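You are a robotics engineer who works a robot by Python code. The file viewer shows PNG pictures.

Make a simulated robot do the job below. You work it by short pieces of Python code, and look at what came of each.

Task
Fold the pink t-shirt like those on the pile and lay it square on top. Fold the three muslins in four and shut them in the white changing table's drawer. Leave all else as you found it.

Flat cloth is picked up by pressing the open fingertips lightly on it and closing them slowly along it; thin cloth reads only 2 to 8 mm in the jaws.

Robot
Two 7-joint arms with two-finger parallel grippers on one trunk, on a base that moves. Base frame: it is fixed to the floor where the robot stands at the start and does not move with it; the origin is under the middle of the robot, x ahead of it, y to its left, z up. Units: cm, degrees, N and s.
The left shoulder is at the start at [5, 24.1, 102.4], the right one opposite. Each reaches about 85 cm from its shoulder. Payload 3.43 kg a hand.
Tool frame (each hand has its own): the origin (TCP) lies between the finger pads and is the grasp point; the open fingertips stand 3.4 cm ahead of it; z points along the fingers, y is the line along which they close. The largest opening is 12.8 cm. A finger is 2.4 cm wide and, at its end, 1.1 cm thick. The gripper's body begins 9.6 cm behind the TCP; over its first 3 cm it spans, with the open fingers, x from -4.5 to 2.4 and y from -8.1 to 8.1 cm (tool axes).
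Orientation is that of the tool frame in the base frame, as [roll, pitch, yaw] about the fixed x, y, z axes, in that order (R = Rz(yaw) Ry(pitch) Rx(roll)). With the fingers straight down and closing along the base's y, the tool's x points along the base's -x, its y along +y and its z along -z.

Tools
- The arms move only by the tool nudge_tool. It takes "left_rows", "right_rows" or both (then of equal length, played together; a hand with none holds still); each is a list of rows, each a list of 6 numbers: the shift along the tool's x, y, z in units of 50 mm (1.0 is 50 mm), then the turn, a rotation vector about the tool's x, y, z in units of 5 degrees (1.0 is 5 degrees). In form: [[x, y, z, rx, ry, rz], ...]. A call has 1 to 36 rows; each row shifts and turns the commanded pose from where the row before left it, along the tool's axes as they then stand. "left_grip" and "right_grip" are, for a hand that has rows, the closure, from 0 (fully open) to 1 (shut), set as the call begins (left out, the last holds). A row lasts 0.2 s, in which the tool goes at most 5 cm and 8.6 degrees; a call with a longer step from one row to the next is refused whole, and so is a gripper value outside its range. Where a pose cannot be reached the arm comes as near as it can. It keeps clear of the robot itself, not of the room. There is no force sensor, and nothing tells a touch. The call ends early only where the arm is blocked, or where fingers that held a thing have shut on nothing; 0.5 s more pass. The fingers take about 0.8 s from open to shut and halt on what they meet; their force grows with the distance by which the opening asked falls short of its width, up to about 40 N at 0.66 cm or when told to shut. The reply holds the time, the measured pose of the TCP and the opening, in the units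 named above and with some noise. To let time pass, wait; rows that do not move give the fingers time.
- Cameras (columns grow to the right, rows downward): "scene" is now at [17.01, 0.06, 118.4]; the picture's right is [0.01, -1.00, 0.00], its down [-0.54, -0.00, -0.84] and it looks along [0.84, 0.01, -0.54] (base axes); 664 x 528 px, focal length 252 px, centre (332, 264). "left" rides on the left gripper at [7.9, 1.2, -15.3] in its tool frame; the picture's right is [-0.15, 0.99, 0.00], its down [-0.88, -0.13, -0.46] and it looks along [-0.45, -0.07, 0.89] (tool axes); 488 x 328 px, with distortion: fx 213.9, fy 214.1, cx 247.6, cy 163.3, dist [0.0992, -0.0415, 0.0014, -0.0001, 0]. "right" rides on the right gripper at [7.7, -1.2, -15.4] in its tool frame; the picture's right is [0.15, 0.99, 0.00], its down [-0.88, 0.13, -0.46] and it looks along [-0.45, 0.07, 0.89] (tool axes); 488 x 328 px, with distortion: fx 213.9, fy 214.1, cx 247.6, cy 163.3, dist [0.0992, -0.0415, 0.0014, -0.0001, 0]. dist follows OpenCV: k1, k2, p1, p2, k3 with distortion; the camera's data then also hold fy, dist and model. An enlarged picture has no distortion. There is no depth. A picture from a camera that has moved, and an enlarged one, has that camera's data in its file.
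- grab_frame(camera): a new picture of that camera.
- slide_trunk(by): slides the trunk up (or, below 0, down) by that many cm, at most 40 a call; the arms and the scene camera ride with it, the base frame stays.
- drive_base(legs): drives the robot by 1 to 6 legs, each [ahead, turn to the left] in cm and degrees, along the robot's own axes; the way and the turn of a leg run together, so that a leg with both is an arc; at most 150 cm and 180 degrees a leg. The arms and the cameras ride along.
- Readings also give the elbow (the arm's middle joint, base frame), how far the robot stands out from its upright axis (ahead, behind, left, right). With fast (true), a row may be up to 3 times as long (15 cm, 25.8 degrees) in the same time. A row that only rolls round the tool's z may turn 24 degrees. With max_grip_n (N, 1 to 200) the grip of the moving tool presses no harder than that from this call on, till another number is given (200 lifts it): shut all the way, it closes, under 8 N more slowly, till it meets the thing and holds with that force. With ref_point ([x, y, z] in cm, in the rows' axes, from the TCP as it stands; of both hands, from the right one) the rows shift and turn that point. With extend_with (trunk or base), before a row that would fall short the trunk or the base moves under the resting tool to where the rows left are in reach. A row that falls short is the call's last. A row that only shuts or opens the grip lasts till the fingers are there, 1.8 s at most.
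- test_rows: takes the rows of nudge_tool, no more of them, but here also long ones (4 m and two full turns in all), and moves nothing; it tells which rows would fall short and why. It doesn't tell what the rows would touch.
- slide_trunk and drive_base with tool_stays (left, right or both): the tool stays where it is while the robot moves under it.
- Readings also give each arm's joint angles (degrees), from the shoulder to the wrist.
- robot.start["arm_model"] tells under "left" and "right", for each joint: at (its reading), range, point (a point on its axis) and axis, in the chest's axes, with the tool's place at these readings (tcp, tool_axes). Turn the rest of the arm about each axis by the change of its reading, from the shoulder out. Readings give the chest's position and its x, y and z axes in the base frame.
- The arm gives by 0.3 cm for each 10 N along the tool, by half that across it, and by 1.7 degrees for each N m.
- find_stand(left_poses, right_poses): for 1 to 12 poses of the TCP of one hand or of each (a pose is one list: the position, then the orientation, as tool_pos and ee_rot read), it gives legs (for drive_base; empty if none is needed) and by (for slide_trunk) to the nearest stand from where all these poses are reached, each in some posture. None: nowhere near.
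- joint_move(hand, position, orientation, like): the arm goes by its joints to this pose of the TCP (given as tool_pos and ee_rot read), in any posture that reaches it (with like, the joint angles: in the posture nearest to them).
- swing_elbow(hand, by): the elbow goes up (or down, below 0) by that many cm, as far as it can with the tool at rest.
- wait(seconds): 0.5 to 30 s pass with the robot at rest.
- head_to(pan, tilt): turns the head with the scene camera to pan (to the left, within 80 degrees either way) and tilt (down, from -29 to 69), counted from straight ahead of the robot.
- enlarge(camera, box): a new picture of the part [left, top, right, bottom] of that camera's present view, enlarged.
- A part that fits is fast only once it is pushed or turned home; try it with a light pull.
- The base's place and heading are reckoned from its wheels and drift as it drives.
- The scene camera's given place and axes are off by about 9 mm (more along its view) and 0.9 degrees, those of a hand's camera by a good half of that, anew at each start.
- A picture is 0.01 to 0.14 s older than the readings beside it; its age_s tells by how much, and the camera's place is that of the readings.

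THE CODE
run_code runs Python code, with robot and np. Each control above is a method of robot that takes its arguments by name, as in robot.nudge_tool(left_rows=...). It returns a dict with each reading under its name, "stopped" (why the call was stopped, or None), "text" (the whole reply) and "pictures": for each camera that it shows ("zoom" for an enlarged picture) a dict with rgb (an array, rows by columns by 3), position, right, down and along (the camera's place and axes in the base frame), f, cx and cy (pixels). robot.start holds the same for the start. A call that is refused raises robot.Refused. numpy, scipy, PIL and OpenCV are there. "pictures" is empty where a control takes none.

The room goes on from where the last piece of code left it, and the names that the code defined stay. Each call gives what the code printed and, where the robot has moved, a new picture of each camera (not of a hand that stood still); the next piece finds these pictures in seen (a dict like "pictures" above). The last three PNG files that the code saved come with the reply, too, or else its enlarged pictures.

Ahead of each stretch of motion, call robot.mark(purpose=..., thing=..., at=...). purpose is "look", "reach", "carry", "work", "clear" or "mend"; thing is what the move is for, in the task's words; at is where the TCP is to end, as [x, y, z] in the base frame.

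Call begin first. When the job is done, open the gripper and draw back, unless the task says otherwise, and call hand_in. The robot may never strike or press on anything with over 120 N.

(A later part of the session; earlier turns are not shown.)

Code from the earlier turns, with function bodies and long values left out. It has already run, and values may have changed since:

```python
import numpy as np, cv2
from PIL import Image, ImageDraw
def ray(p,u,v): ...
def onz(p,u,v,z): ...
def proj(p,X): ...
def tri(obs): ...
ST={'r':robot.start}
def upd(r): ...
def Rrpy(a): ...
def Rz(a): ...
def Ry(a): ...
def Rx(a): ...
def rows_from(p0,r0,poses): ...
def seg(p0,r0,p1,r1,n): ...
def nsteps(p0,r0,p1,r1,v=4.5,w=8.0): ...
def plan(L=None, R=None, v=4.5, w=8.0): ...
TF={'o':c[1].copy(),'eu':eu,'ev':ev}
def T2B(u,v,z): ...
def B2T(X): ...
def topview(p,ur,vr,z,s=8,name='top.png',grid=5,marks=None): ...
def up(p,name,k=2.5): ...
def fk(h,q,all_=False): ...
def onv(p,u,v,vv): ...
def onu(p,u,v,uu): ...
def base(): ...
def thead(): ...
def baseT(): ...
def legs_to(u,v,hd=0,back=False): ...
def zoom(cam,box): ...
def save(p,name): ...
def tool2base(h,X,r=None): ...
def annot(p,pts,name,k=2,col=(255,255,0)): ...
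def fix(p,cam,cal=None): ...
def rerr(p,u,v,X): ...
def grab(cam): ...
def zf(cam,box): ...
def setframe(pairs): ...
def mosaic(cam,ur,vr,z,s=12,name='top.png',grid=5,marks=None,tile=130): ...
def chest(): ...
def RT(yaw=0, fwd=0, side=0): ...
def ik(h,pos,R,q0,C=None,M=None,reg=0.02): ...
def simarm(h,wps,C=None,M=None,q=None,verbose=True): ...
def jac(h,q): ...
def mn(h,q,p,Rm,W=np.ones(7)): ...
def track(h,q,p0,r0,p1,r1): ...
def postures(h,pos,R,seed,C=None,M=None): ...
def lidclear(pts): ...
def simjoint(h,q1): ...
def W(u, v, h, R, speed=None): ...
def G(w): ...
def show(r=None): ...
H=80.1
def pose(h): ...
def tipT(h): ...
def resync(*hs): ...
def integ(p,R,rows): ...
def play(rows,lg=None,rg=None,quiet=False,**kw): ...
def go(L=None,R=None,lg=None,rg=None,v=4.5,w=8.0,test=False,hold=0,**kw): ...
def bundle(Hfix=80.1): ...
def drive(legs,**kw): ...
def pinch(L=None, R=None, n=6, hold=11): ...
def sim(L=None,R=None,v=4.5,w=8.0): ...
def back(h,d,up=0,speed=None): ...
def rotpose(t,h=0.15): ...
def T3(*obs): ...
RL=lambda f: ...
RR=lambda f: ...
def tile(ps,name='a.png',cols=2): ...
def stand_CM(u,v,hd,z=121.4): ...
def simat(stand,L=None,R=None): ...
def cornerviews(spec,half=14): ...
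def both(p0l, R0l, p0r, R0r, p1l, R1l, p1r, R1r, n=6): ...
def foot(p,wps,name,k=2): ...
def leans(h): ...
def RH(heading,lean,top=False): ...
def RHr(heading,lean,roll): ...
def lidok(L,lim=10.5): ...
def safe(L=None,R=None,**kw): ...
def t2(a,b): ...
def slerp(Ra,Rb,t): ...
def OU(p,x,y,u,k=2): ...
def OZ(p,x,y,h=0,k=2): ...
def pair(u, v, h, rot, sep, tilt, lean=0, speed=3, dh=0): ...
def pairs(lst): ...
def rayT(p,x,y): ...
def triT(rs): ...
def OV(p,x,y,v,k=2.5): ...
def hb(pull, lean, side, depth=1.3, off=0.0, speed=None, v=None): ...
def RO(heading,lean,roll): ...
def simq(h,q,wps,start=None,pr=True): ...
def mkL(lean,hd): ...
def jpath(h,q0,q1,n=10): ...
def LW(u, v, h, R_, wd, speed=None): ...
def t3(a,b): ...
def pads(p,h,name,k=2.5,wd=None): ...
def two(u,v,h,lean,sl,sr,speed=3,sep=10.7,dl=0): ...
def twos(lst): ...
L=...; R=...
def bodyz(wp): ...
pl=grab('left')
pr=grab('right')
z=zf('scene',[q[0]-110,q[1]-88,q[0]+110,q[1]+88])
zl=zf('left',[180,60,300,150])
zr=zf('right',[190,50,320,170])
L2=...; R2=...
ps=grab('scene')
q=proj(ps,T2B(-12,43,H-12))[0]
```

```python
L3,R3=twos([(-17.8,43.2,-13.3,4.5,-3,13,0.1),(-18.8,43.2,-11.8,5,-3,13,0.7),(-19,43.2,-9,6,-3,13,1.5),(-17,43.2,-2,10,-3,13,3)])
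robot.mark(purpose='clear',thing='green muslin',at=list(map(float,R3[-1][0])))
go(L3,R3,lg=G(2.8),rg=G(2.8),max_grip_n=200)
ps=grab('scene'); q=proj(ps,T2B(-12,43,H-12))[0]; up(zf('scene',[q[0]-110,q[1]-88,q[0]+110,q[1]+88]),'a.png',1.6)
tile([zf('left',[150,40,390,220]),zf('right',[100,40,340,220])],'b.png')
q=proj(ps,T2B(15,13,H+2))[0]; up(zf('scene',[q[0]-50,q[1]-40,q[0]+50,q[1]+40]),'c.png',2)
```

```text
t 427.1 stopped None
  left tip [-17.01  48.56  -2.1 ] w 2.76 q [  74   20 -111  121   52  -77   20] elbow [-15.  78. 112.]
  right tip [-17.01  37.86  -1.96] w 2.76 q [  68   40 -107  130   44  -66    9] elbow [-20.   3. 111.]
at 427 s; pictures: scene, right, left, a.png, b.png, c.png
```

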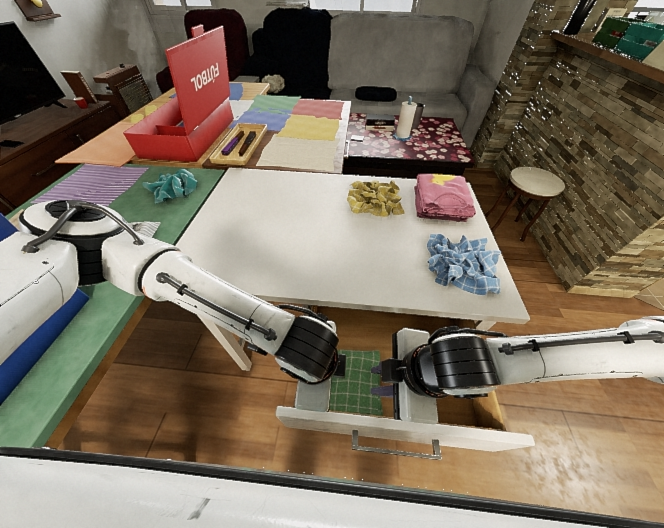

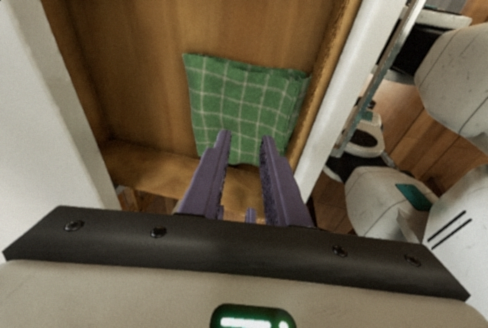

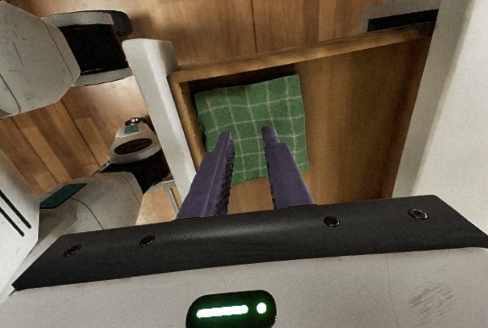

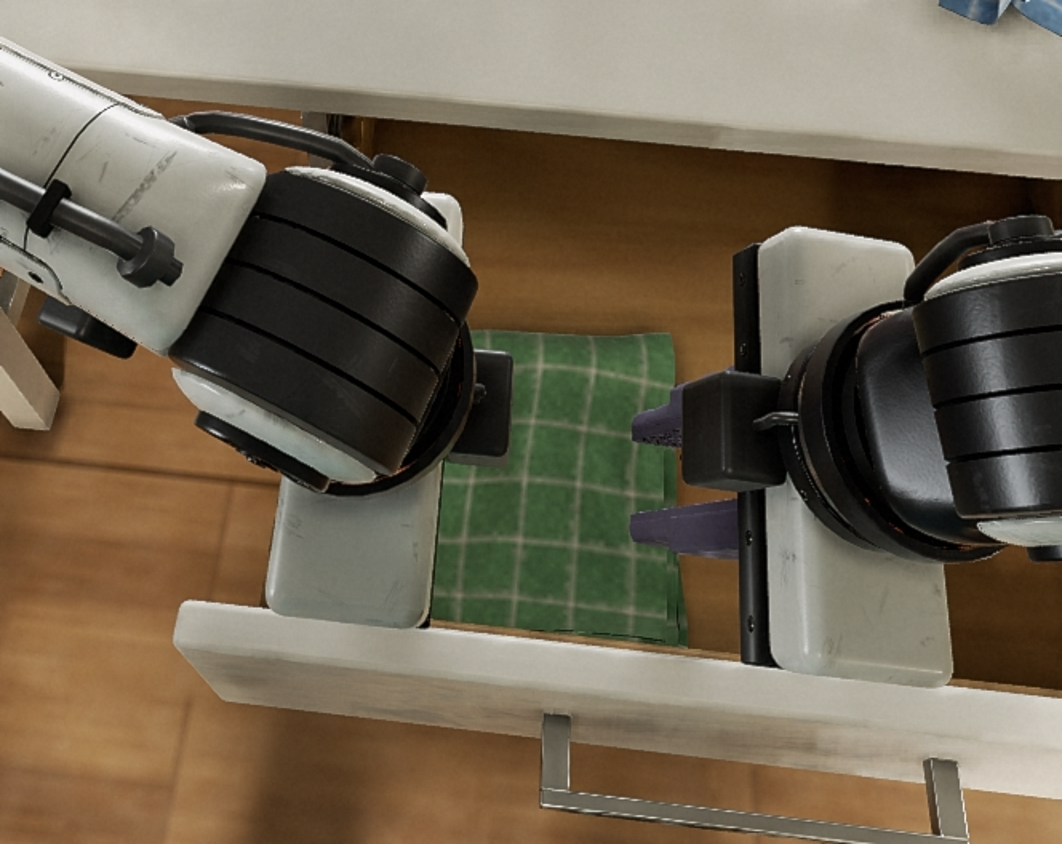

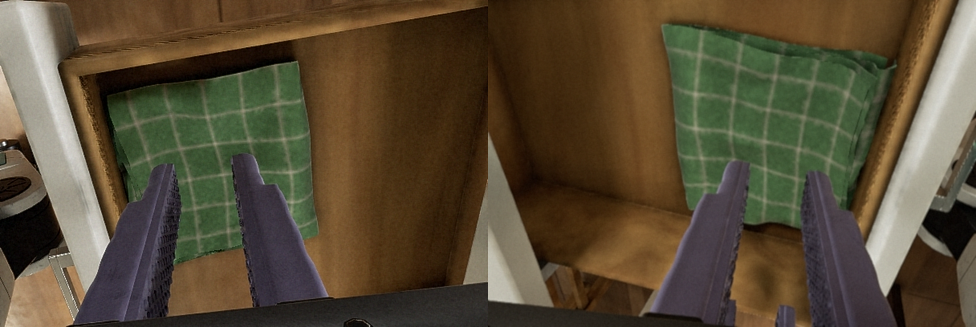

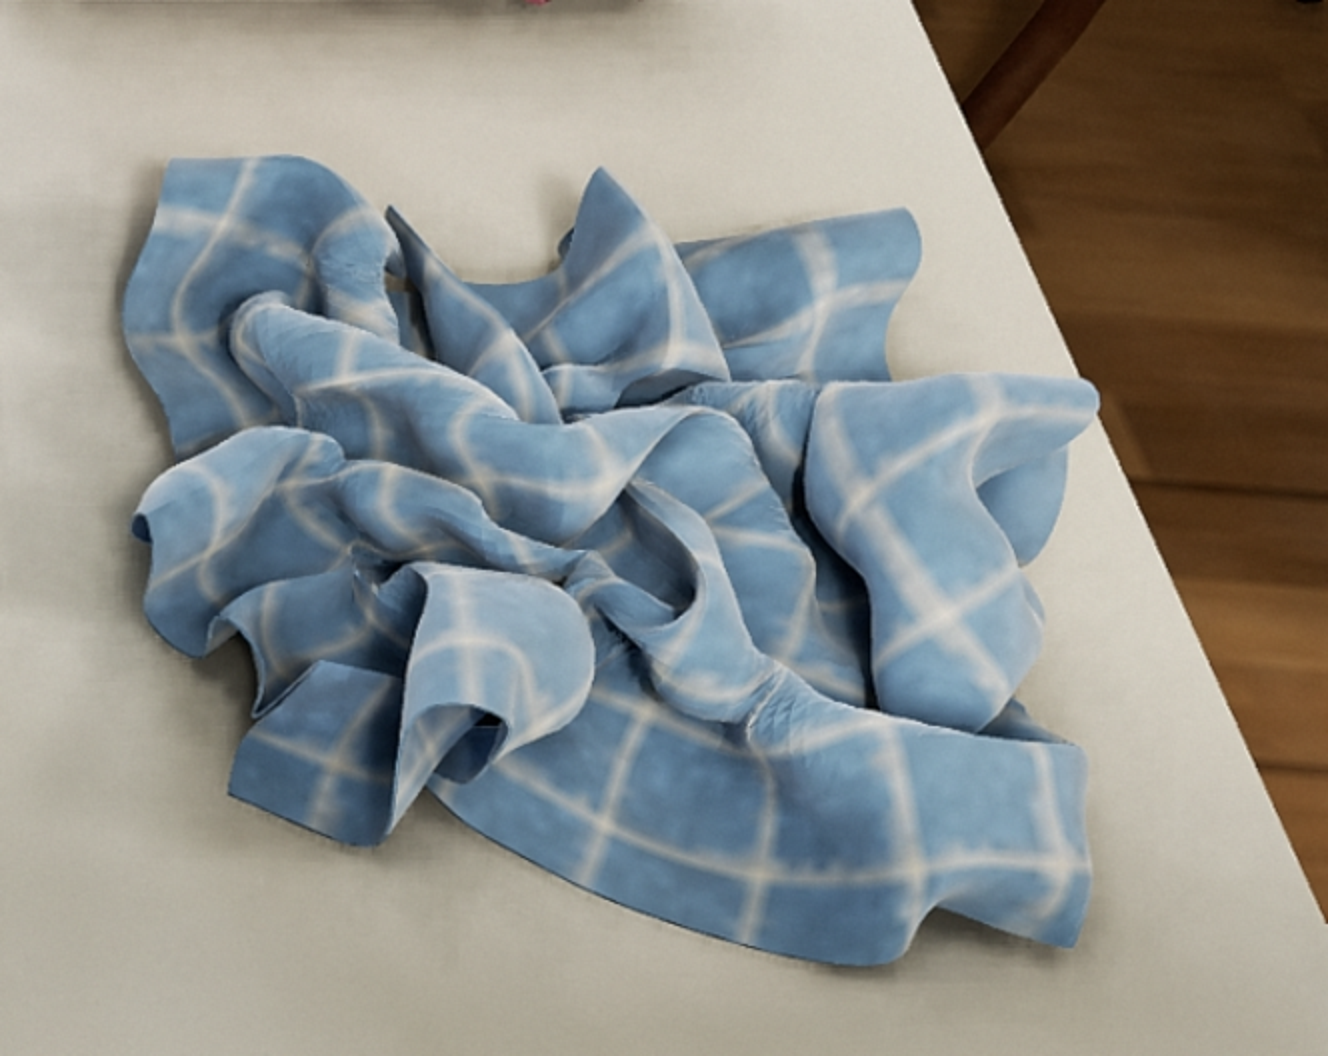

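```python
zl=zf('left',[180,65,320,190]); zr=zf('right',[175,40,325,175]); tile([zl,zr],'a.png'); up({'rgb':np.array(Image.open('a.png'))},'a.png',1.5)
ZB0=zf('scene',[q[0]-50,q[1]-40,q[0]+50,q[1]+40])
for nm,(x,y) in dict(NL=(230,794),NR=(1076,946),FL=(168,158),FR=(905,208),a=(380,845),b=(318,661),c=(890,964),d=(935,907),e=(1085,748)).items():
    print(nm,[OZ(ZB0,x,y,h).tolist() for h in (0,1,2,3)])
mosaic('scene',(0,30),(0,30),H+1,s=30,name='top.png')
print(ST['r']['stands out'],chest()[0])
```

```text
NL [[8.7, 22.3], [7.9, 22.8], [7.1, 23.2], [6.4, 23.7]]
NR [[6.7, 6.5], [5.9, 7.2], [5.2, 8.0], [4.5, 8.7]]
FL [[27.4, 20.7], [26.3, 21.2], [25.2, 21.7], [24.0, 22.2]]
FR [[27.5, 3.7], [26.4, 4.5], [25.3, 5.3], [24.2, 6.1]]
a [[7.7, 19.6], [7.0, 20.1], [6.2, 20.5], [5.4, 21.0]]
b [[12.3, 19.9], [11.5, 20.4], [10.6, 20.9], [9.8, 21.4]]
c [[5.9, 10.2], [5.2, 10.9], [4.4, 11.6], [3.7, 12.2]]
d [[7.3, 9.0], [6.6, 9.7], [5.8, 10.3], [5.1, 11.0]]
e [[11.7, 4.7], [10.8, 5.5], [10.0, 6.3], [9.2, 7.0]]
[40.0, 28.0, 39.0, 49.0] [ 14.71  21.33 121.39]
at 427 s; pictures: a.png, top.png
```

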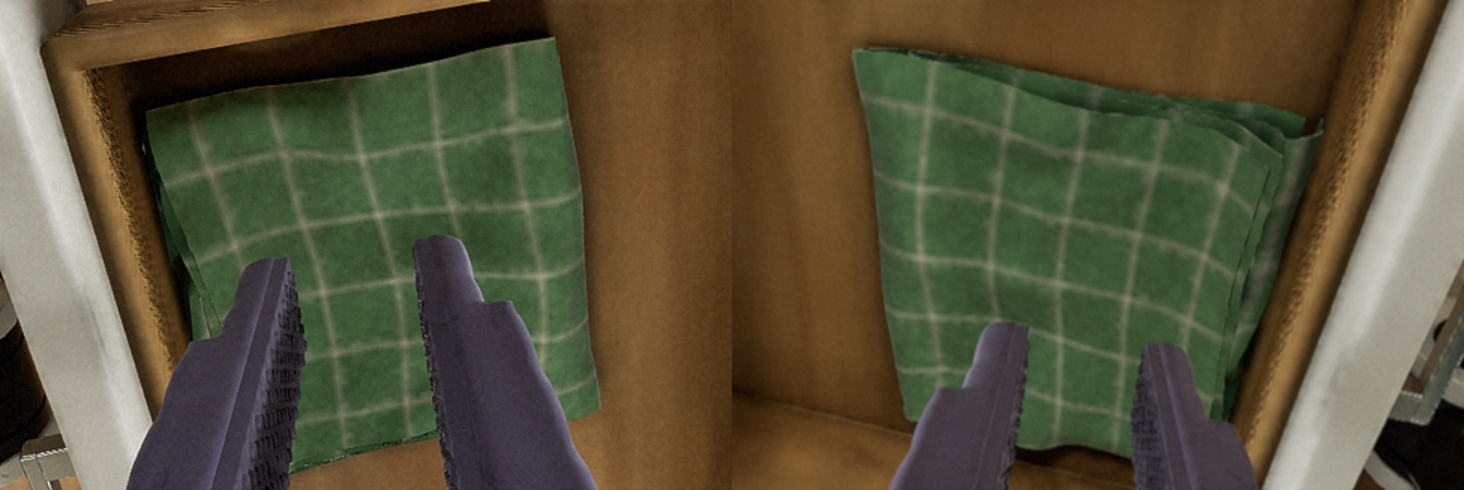

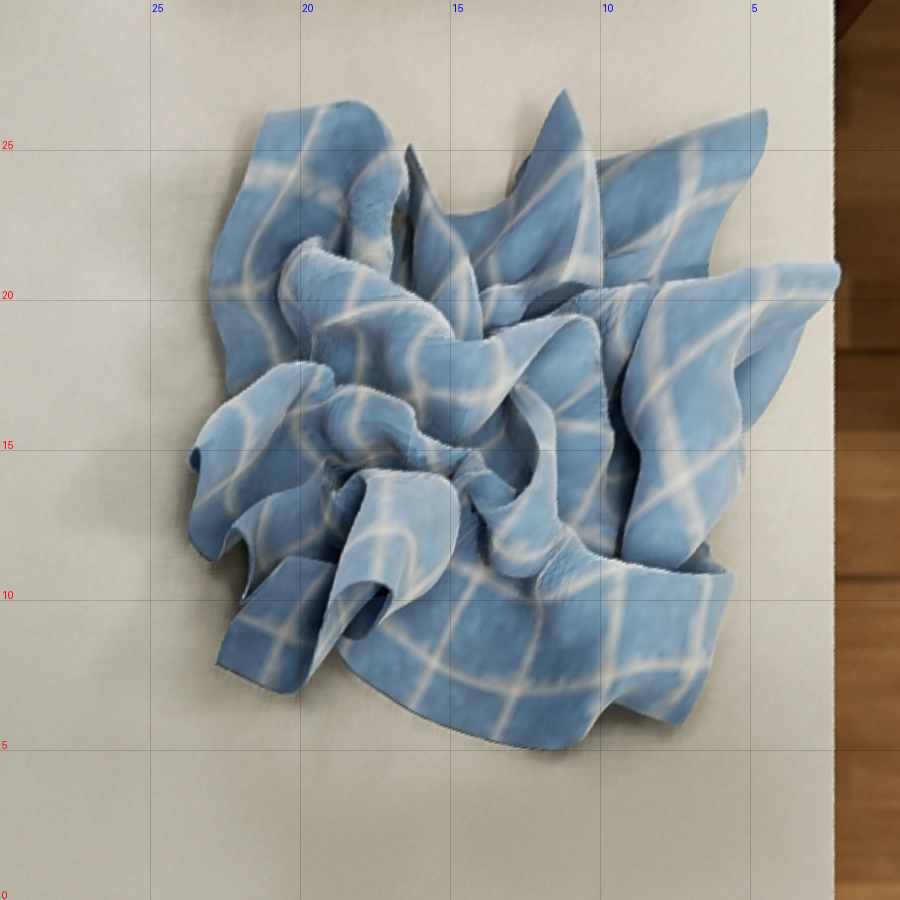

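```python
zl=zf('left',[0,0,244,328]); zr=zf('right',[244,0,488,328]); tile([zl,zr],'a.png'); up({'rgb':np.array(Image.open('a.png'))},'a.png',2)
print(zl['rgb'].shape, zr['rgb'].shape)
print({k:v for k,v in robot.start.items() if 'chest' in k or 'stand' in k or 'trunk' in k})
print({k:v for k,v in ST['r'].items() if k not in('text','pictures')})
print(robot.start['arm_model']['right'])
```

```text
(327, 488, 3) (327, 488, 3)
{'trunk travel left (down, up)': [-19.6, 20.5], 'stands out': [42.0, 28.0, 59.0, 37.0], 'chest position': [0.0, -0.0, 102.44], 'chest axes': [[1.0, 0.0, 0.0], [0.0, 1.0, 0.0], [0.0, 0.0, 1.0]]}
{'stopped': None, 'time': 427.1, 'left_tool_pos': [44.93, 17.38, 81.35], 'left_ee_rot': [170.2, 3.0, 75.6], 'left_gripper_width': 2.76, 'left_joint angles': [73.6, 19.8, -110.6, 121.3, 52.0, -77.1, 19.6], 'left_elbow': [55.0, 45.2, 112.3], 'right_tool_pos': [42.13, 6.06, 81.4], 'right_ee_rot': [-170.0, 13.0, -101.9], 'right_gripper_width': 2.76, 'right_joint angles': [67.6, 40.4, -107.4, 129.9, 43.8, -66.3, 8.7], 'right_elbow': [31.4, -26.8, 111.4], "left joints allow a turn about the tool's z of": [230.0, -210.0], "right joints allow a turn about the tool's z of": [230.0, -220.0], 'trunk travel left (down, up)': [-38.5, 1.6], 'robot x, y, heading': [14.7, 21.47, -13.6], 'stands out': [40.0, 28.0, 39.0, 49.0], 'chest position': [14.71, 21.33, 121.39], 'chest axes': [[0.9711, -0.2387, 0.0], [0.2387, 0.9711, 0.0], [0.0, 0.0, 1.0]], 'head pan, tilt': [4.9, 49.9]}
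{'at': [111.04, 18.2, -84.81, 101.34, 112.13, -97.16, 85.48], 'range': [[-66.0, 170.0], [-23.0, 147.0], [-147.0, 147.0], [2.0, 144.0], [-164.0, 164.0], [-115.0, 115.0], [-172.0, 172.0]], 'point': [[5.0, -17.67, 0.0], [5.0, -24.11, 0.0], [13.25, -27.02, 3.17], [33.0, -31.9, 10.96], [35.6, -22.65, 12.91], [37.2, -2.47, 15.47], [37.19, -2.47, 9.97]], 'axis': [[0.0, -1.0, 0.0], [0.359, 0.0, -0.9333], [0.8867, -0.3123, 0.341], [-0.3839, -0.086, 0.9194], [0.0785, 0.989, 0.1252], [0.9969, -0.079, -0.0008], [-0.0008, 0.0006, -1.0]], 'slides': [False, False, False, False, False, False, False], 'tcp': [37.18, -2.46, -8.13], 'tool_axes': [[-1.0, 0.0002, 0.0008], [0.0002, 1.0, 0.0006], [-0.0008, 0.0006, -1.0]]}
at 427 s; pictures: a.png
```

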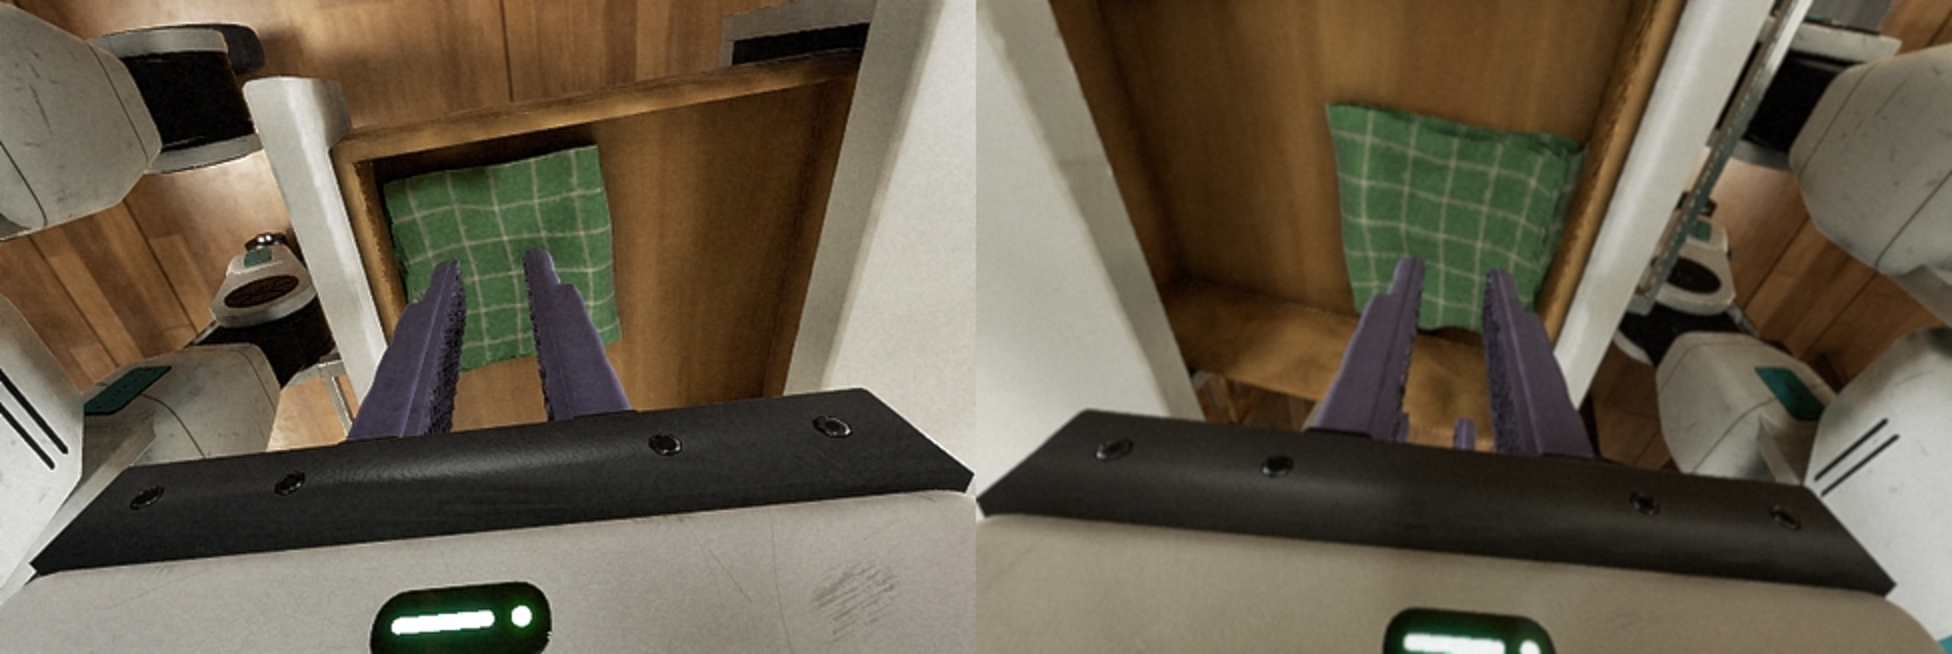

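```python
RLb=RO(-40,52,270); RRb=RO(8,58,90)
L=[W(-12,45,5,slerp(RT(270,10,-3),RLb,.25) if False else RO(-25,22,295)),W(-4,35,7,RO(-38,44,275)),W(2,28,5,RLb)]
R=[W(-13,28,5,RT(90,22,12)),W(-6,14,7,RO(10,46,85)),W(-0.5,7.5,4.5,RRb)]
sim(L+[W(9.5,21.3,1,RLb)],R+[W(8,8.8,1.2,RRb)]); go(L,R,test=True)
print('right slot')
Ls,Rs=twos([(-4,35,8,22,-10,6),(-4,23.5,4,22,-18,-2),(-3.8,23.5,-1.5,20,-18,-2,2),(-7.5,23.5,-6.5,15,-18,-2,2),(-12.5,23.5,-11,8,-18,-2,2),(-17.2,23.5,-13.3,4.5,-18,-2,1.6)])
sim(Ls,Rs); go(Ls,Rs,test=True)
```

```text
l [-13.2  45.5  88.3] q [  80   19 -105  125   49  -79   22] err 0.0 elbow [-14.  78. 115.] wrist [-21.  49. 110.] lid 26.0
l [-5.9 36.5 89.5] q [  83   12 -113  114   26  -62    3] err 0.0 elbow [-13.  74. 117.] wrist [-19.  47. 107.] lid 27.3
l [-0.1 29.7 87.2] q [  78    3 -114   94   16  -51    0] err 0.0 elbow [-13.  69. 114.] wrist [-14.  42. 102.] lid 31.4
l [ 7.4 23.  83.2] q [  72  -14 -116   58   25  -32   -8] err 0.0 elbow [-15.  60. 112.] wrist [-7. 35. 98.] lid 35.3
r [-14.2  27.3  88.2] q [  77   65 -108  143   39  -63   -2] err 0.0 elbow [-29.  -6. 117.] wrist [-23.  22. 110.] 
r [-8.4 13.6 89.5] q [  72   91 -113  138    5  -40   -6] err 0.0 elbow [-42. -10. 120.] wrist [-25.  11. 106.] 
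r [-3.4  7.1 86.4] q [  68   88 -117  119  -37  -30   28] err 0.0 elbow [-40. -10. 119.] wrist [-23.   4.  99.] 
r [ 5.1  8.4 83.1] q [  68   71 -116  103  -31  -29   30] err 0.0 elbow [-32.  -8. 116.] wrist [-15.   6.  96.] 
11 rows: every row is in reach
right slot
l [-5.3 40.9 91.2] q [  84   13 -100  109   57  -74   10] err 0.0 elbow [-13.  75. 118.] wrist [-14.  45. 113.] lid 26.4
l [-5.2 29.9 87.1] q [  76   -2 -101   91   51  -65    9] err 0.0 elbow [-13.  67. 114.] wrist [-14.  37. 108.] lid 31.4
l [-4.9 29.9 81.6] q [  71   -3 -104   84   49  -59    7] err 0.0 elbow [-14.  66. 111.] wrist [-13.  37. 103.] lid 35.8
l [-8.3 29.9 76.7] q [  65   -4 -106   81   49  -56    7] err 0.0 elbow [-15.  66. 108.] wrist [-14.  37.  98.] lid 36.0
l [-13.   29.9  72.3] q [  60   -4 -108   78   51  -53    6] err 0.0 elbow [-17.  65. 105.] wrist [-16.  37.  95.] lid 36.2
l [-17.5  29.9  70. ] q [  56   -5 -110   80   50  -53    9] err 0.0 elbow [-18.  65. 104.] wrist [-19.  37.  92.] lid 36.4
r [-5.3 29.3 91.2] q [  84   51 -102  128   56  -70   -7] err 0.0 elbow [-22.  -2. 119.] wrist [-14.  27. 113.] 
r [-5.3 18.3 87.3] q [  82   64 -108  126   50  -66  -16] err 0.0 elbow [-28.  -6. 119.] wrist [-14.  19. 109.] 
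r [-5.  18.3 81.8] q [  77   60 -110  119   46  -61  -15] err 0.0 elbow [-26.  -5. 117.] wrist [-13.  19. 104.] 
r [-8.4 18.3 76.9] q [  71   58 -113  116   44  -58  -13] err 0.0 elbow [-26.  -4. 115.] wrist [-14.  19. 100.] 
r [-13.   18.3  72.5] q [  67   56 -115  113   46  -56  -14] err 0.0 elbow [-26.  -4. 113.] wrist [-16.  19.  96.] 
r [-17.5  18.3  70.2] q [  63   56 -117  115   43  -56  -11] err 0.0 elbow [-27.  -4. 112.] wrist [-19.  19.  94.] 
24 rows: every row is in reach
at 427 s; pictures: scene
```

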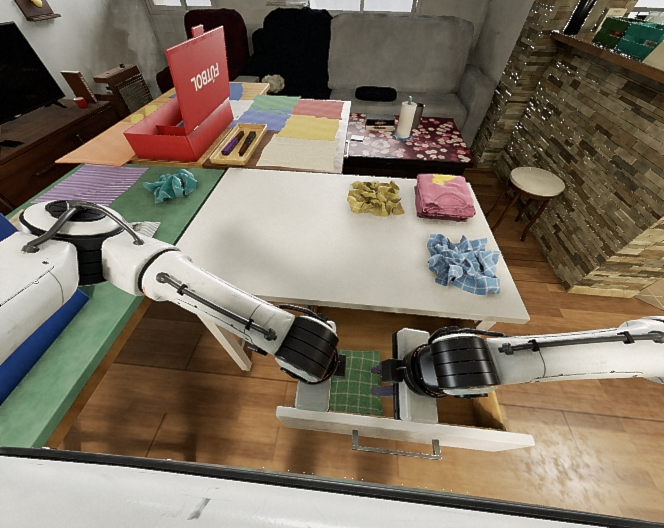

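```python
robot.mark(purpose='reach',thing='blue muslin',at=list(map(float,W(8,8.8,1.2,RRb)[0])))
go(L,R,lg=G(4.2),rg=G(4.2),max_grip_n=200)
PL1=grab('left');PR1=grab('right')
def zat(cam,u,v,h,hw=60):
    p=grab(cam); q=proj(p,T2B(u,v,H+h))[0]; Hh,Ww=p['rgb'].shape[:2]; hh=hw*Hh/Ww
    x=np.clip(q[0]-hw,0,Ww-2*hw); y=np.clip(q[1]-hh,0,Hh-2*hh); return zf(cam,[x,y,x+2*hw,y+2*hh])
ZL1=zat('left',9,21,1.5,75); ZR1=zat('right',7,9,1.5,75); up(ZL1,'a.png',2.5); up(ZR1,'b.png',2.5)
```

```text
t 429.9 stopped None
  left tip [ 2.03 28.05  4.96] w 4.16 q [  78    3 -114   94   16  -51    0] elbow [-13.  69. 114.]
  right tip [-0.45  7.56  4.46] w 4.16 q [  64   87 -114  119  -37  -30   28] elbow [-40. -10. 119.]
at 430 s; pictures: scene, right, left, a.png, b.png
```

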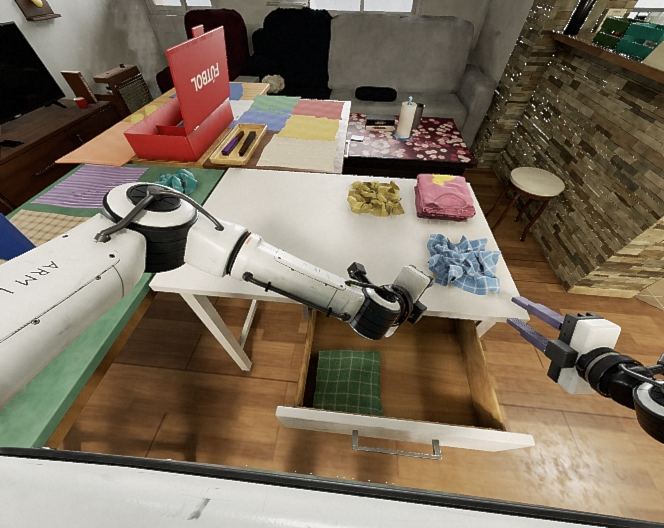

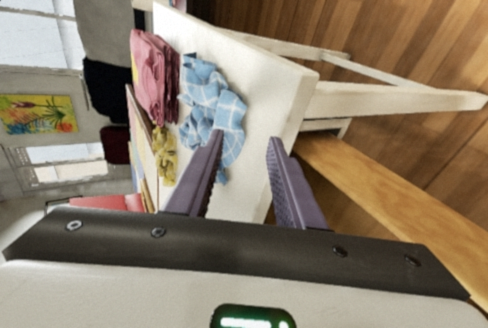

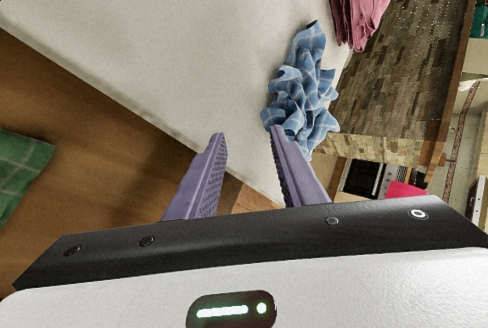

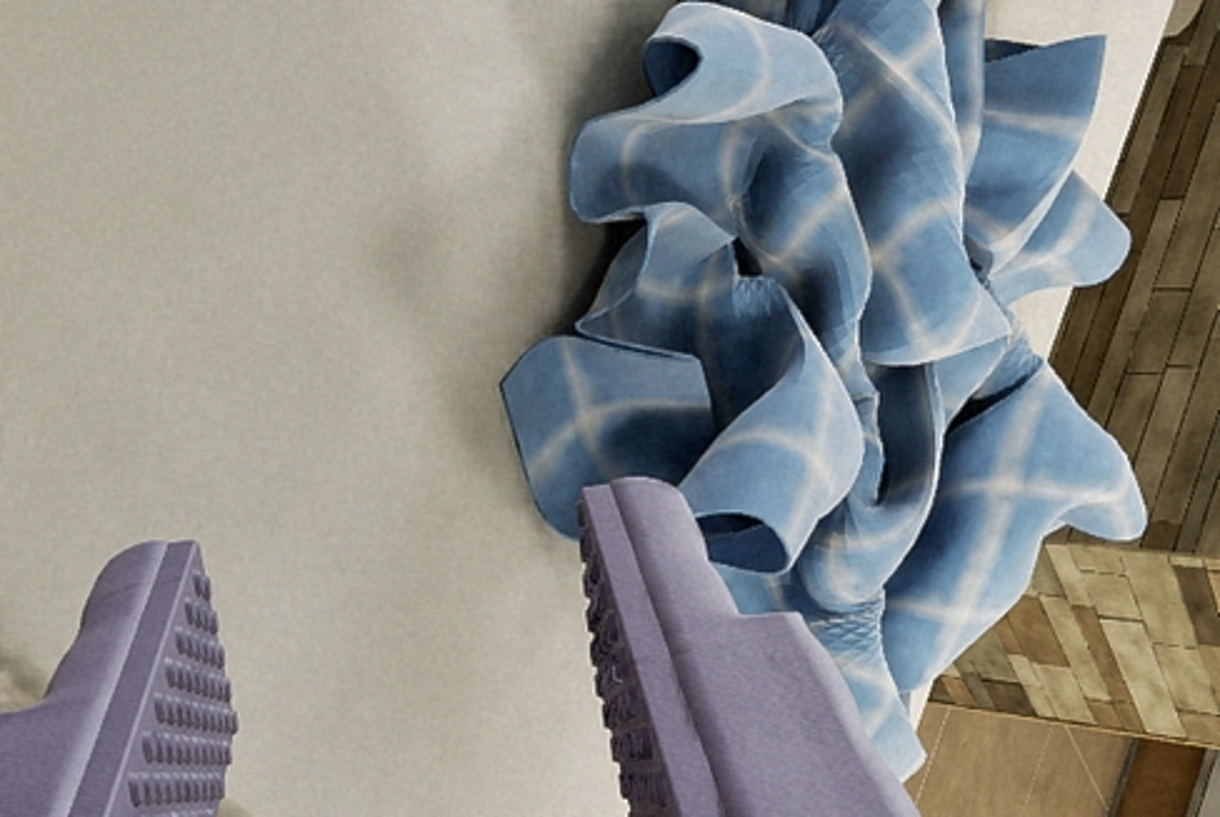

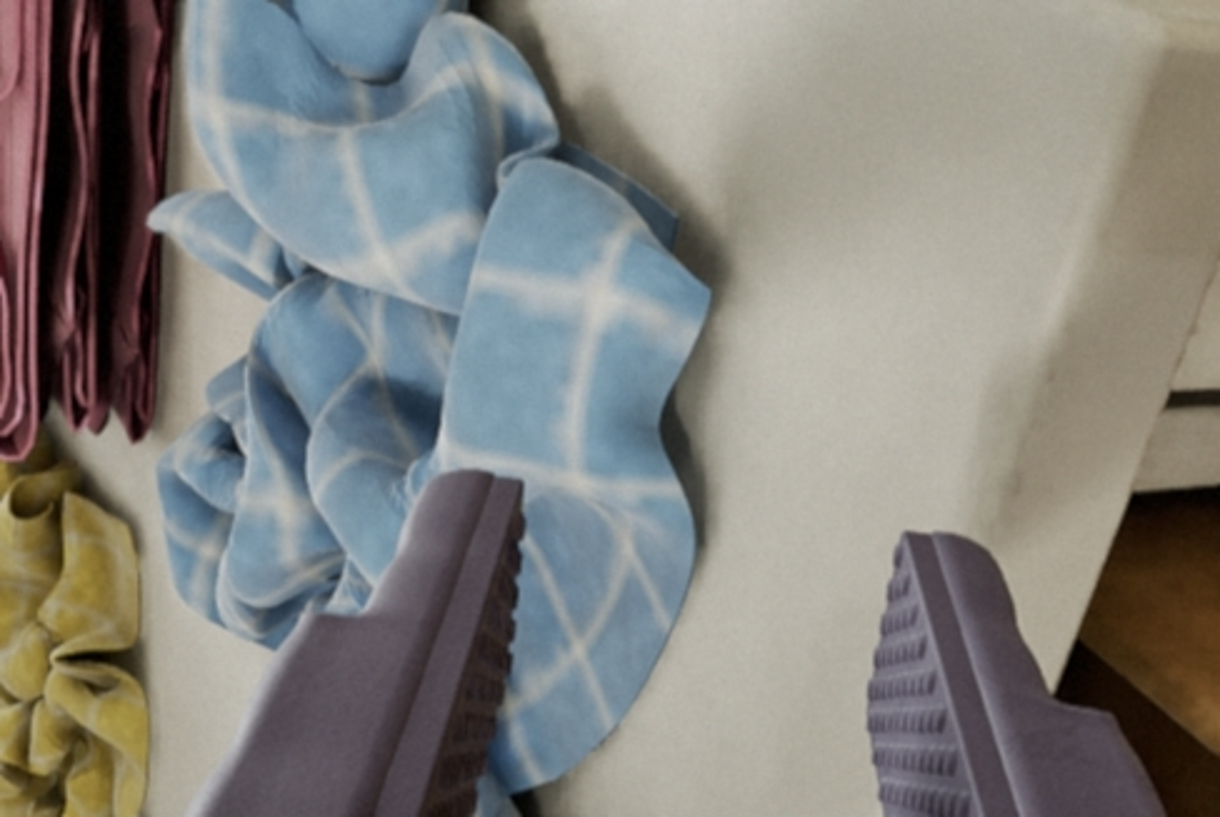

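```python
def TT(*obs):
    return T3(*[(p,x/k,y/k) for p,x,y,k in obs])
for nm,a,b in [('NL',(501,384),(230,794)),('bend',(545,338),(247,735)),('b',(695,357),(318,661)),('a',(560,535),(365,846)),('z',(578,328),(253,717)),('loop',(786,572),(503,752))]:
    print(nm,TT((ZL1,*a,2.5),(ZB0,*b,2)))
for nm,a,b in [('NR',(710,291),(1076,946)),('d',(659,425),(935,907)),('c',(694,540),(900,958)),('e',(535,157),(1085,748)),('x1',(598,293),(1058,865)),('x2',(575,480),(915,872))]:
    print(nm,TT((ZR1,*a,2.5),(ZB0,*b,2)))
print('NR l',TT((ZR1,710,291,2.5),(ZB0,1076,946,2)))
```

```text
NL (array([ 8.32, 22.5 ,  0.36]), 0.05)
bend (array([ 9.65, 21.98,  0.45]), 0.15)
b (array([ 9.75, 21.38,  2.91]), 0.1)
a (array([ 6.84, 20.37,  1.01]), 0.04)
z (array([ 9.78, 22.01,  0.99]), 0.08)
loop (array([ 7.17, 18.9 ,  4.26]), 0.2)
NR (array([6.32, 6.85, 0.53]), 0.03)
d (array([6.93, 9.33, 0.53]), 0.0)
c (array([ 5.45, 10.49,  0.59]), 0.14)
e (array([10.09,  6.18,  1.82]), 0.06)
x1 (array([7.42, 7.39, 1.69]), 0.09)
x2 (array([ 6.88, 10.27,  1.8 ]), 0.09)
NR l (array([6.32, 6.85, 0.53]), 0.03)
at 430 s; pictures: none, as the robot has not moved
```

```python
print(OZ(ZR1,678,215,0.3,2.5),OZ(ZR1,672,248,0.3,2.5),OZ(ZR1,565,143,0.3,2.5))
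def UW(u,v,h,R_,wd,speed=None):
    # waypoint given by the far finger's pad edge
    y=R_.apply([0,1,0]); y=y if y@TF['eu']>0 else -y
    t=B2T(T2B(u,v,H+h)-y*wd/2); return W(t[0],t[1],t[2]-H,R_,speed)
wd=4.2
Ra=[UW(6.5,8.1,5.5,RT(90,22,0),wd),UW(8.7,8.2,3.2,RT(90,-2,0),wd,3),UW(8.7,8.2,-0.03,RT(90,-3,0),wd,1.0)]
Rb=[UW(3.3,8.0,-0.03,RT(90,-3,0),wd,1.0),UW(1.8,8.0,-0.03,RT(90,12,0),wd,1.0),UW(0.6,8.0,-0.03,RT(90,42,0),wd,1.0)]
sim(None,Ra+Rb); go(None,Ra+Rb,test=True)
foot(ZB0,[(Ra[-1],wd)],'a.png')
```

```text
[8.  6.3] [7.9 6.8] [11.8  6.5]
r [ 3.3  8.1 88. ] q [  89   68 -110  103   69  -52  -46] err 0.0 elbow [-29.  -7. 121.] wrist [ -6.   8. 110.] 
r [ 6.7  8.2 86.8] q [  88   46 -108   67   97  -73  -70] err 0.0 elbow [-20.   0. 120.] wrist [  8.   8. 110.] 
r [ 6.8  8.2 83.6] q [  84   43 -109   62   98  -71  -72] err 0.0 elbow [-19.   1. 118.] wrist [  8.   8. 107.] 
r [ 1.4  8.  83.6] q [  86   53 -111   80   94  -68  -64] err 0.0 elbow [-23.  -2. 119.] wrist [  3.   8. 107.] 
r [-1.  8. 83.] q [  86   66 -114  100   74  -54  -49] err 0.0 elbow [-29.  -6. 120.] wrist [ -6.   8. 106.] 
r [-3.2  8.  81.2] q [  67   78 -113  117    4  -38    2] err 0.0 elbow [-35.  -9. 118.] wrist [-19.   8.  99.] 
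26 rows: every row is in reach
at 430 s; pictures: scene, a.png
```

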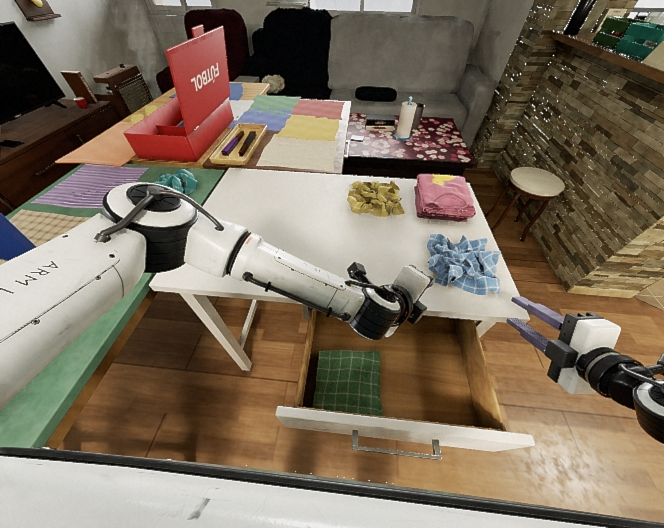

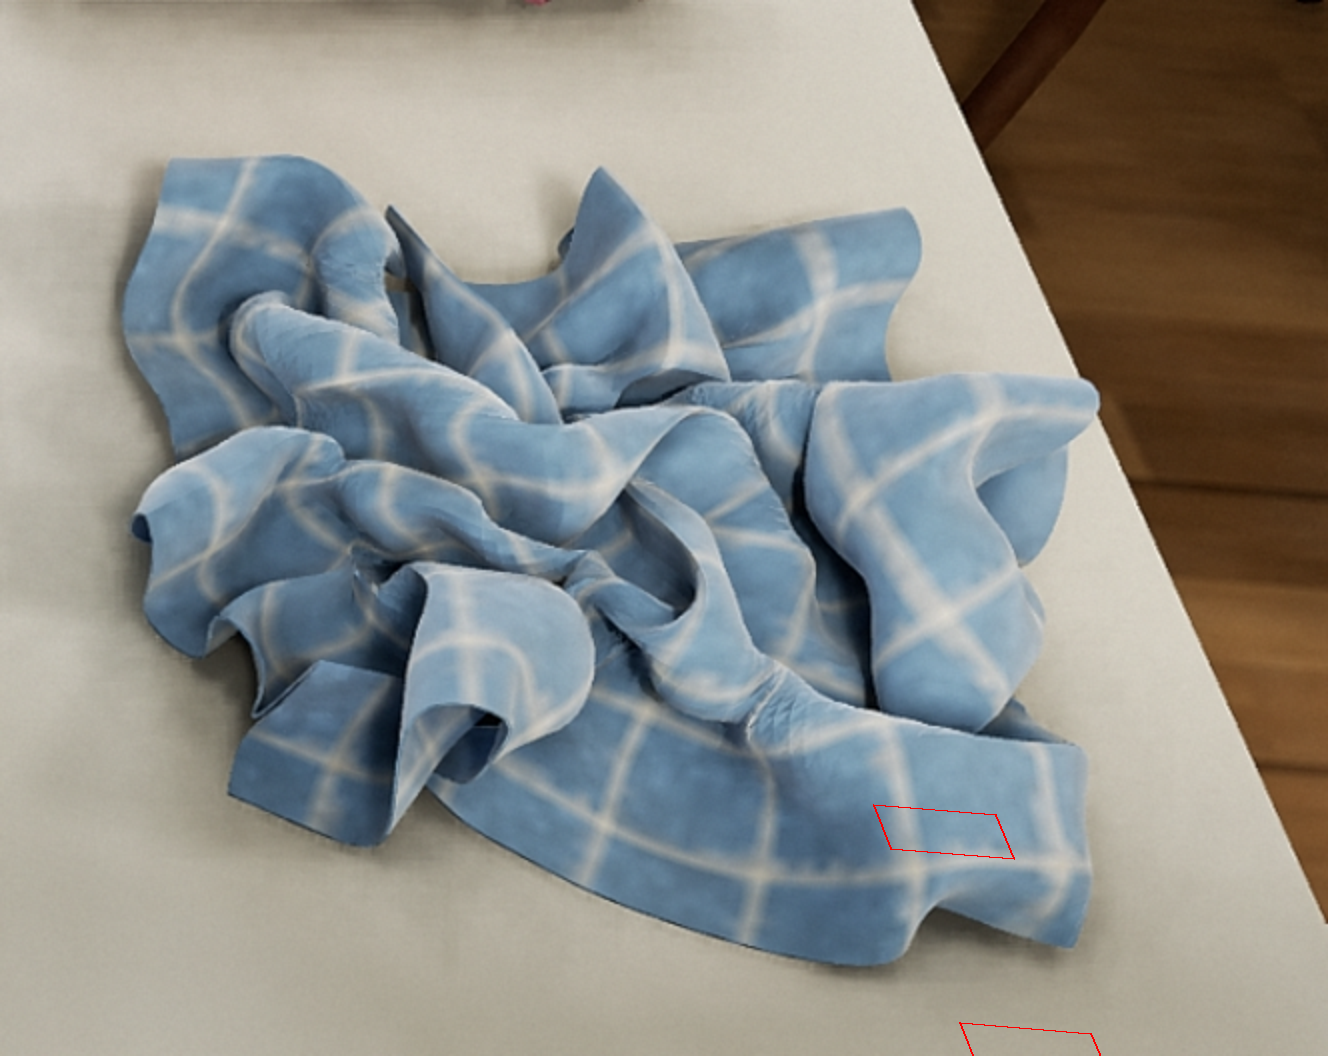

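```python
Ra=[UW(5.5,8.2,5.5,RT(90,25,0),wd),UW(7.9,8.3,3.0,RT(90,0,0),wd,3),UW(7.9,8.3,-0.02,RT(90,-2.5,0),wd,1.0)]
Rb=[UW(3.4,8.2,-0.02,RT(90,-2.5,0),wd,1.2),UW(1.8,8.2,-0.02,RT(90,14,0),wd,1.2),UW(0.5,8.2,-0.02,RT(90,42,0),wd,1.2)]
robot.mark(purpose='reach',thing='blue muslin corner',at=list(map(float,Rb[-1][0])))
go(None,Ra)
ZR2=zat('right',7,8.3,0.5,60); up(ZR2,'a.png',2); ZL2=zat('left',7,8.3,0.5,50); up(ZL2,'b.png',2)
```

```text
t 432.6 stopped None
  left tip [ 1.97 27.99  4.99] w 4.16 q [  78    3 -114   94   16  -51    0] elbow [-13.  69. 114.]
  right tip [5.89 8.36 0.27] w 4.16 q [  85   45 -109   65   98  -70  -70] elbow [-20.   1. 119.]
at 433 s; pictures: scene, right, a.png, b.png
```

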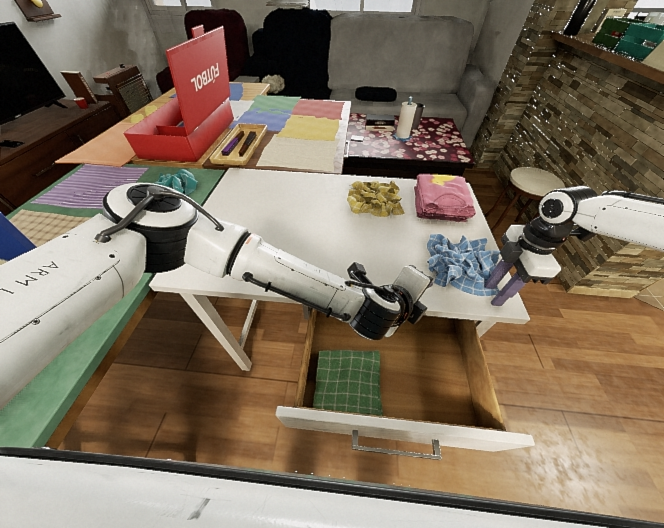

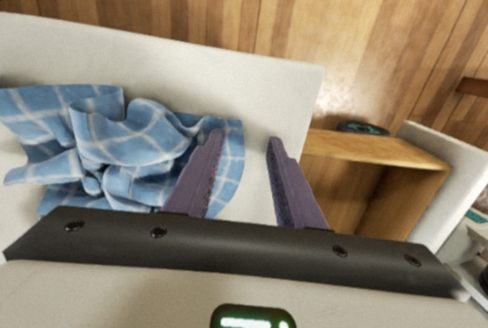

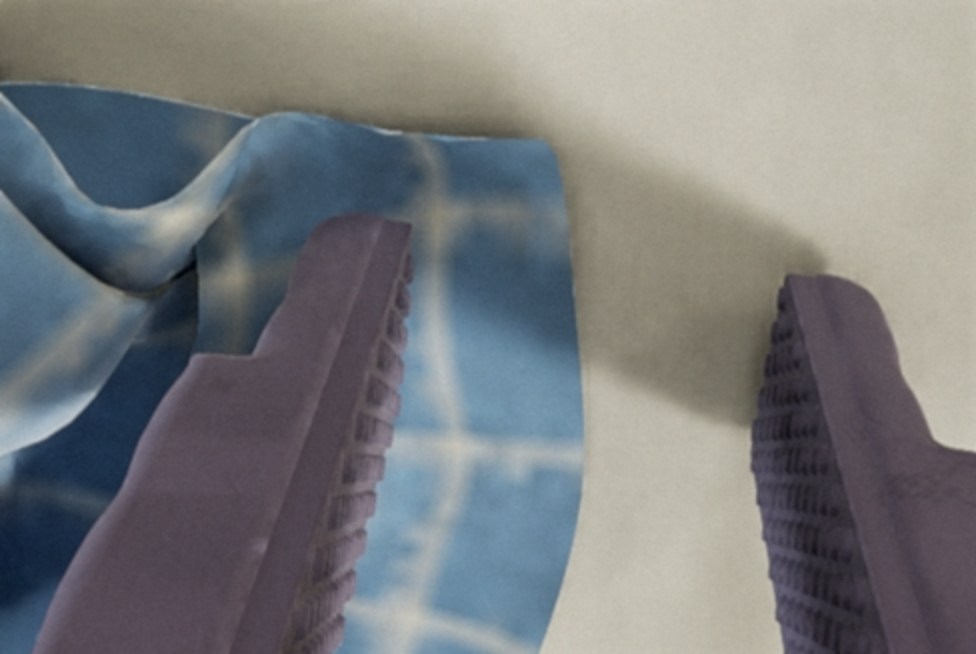

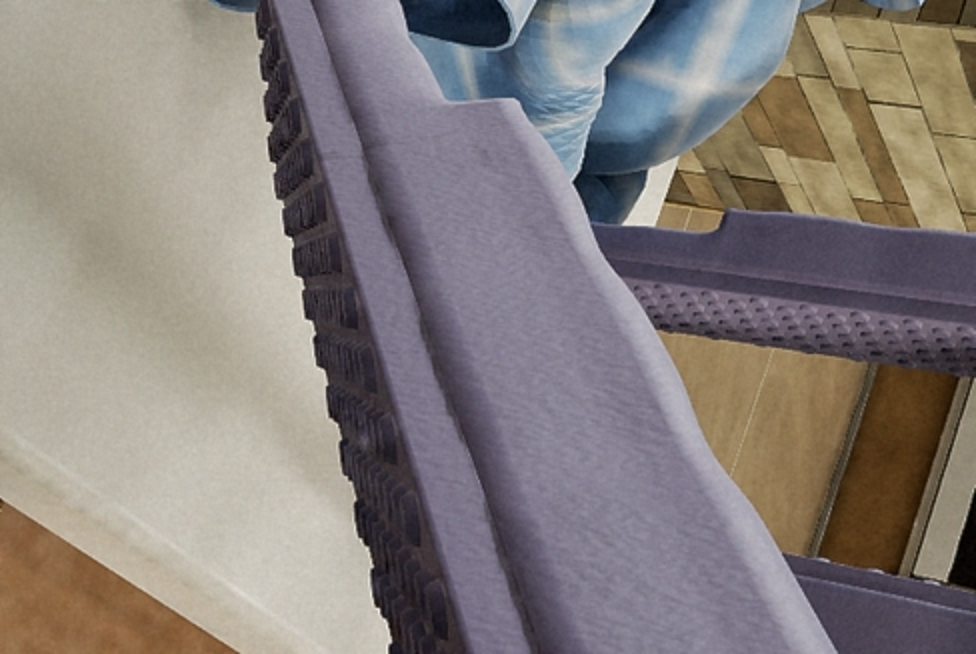

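```python
go(None,Rb)
ZR3=zat('right',0,8.3,0,60); up(ZR3,'a.png',2); up(zat('scene',4,10,0,40),'b.png',1.5)
```

```text
t 435.5 stopped None
  left tip [ 1.99 27.99  4.97] w 4.16 q [  77    3 -114   94   16  -51    0] elbow [-13.  69. 114.]
  right tip [-0.99  8.27 -1.33] w 4.16 q [  66   78 -112  117    4  -38    2] elbow [-35.  -9. 117.]
at 435 s; pictures: scene, right, a.png, b.png
```

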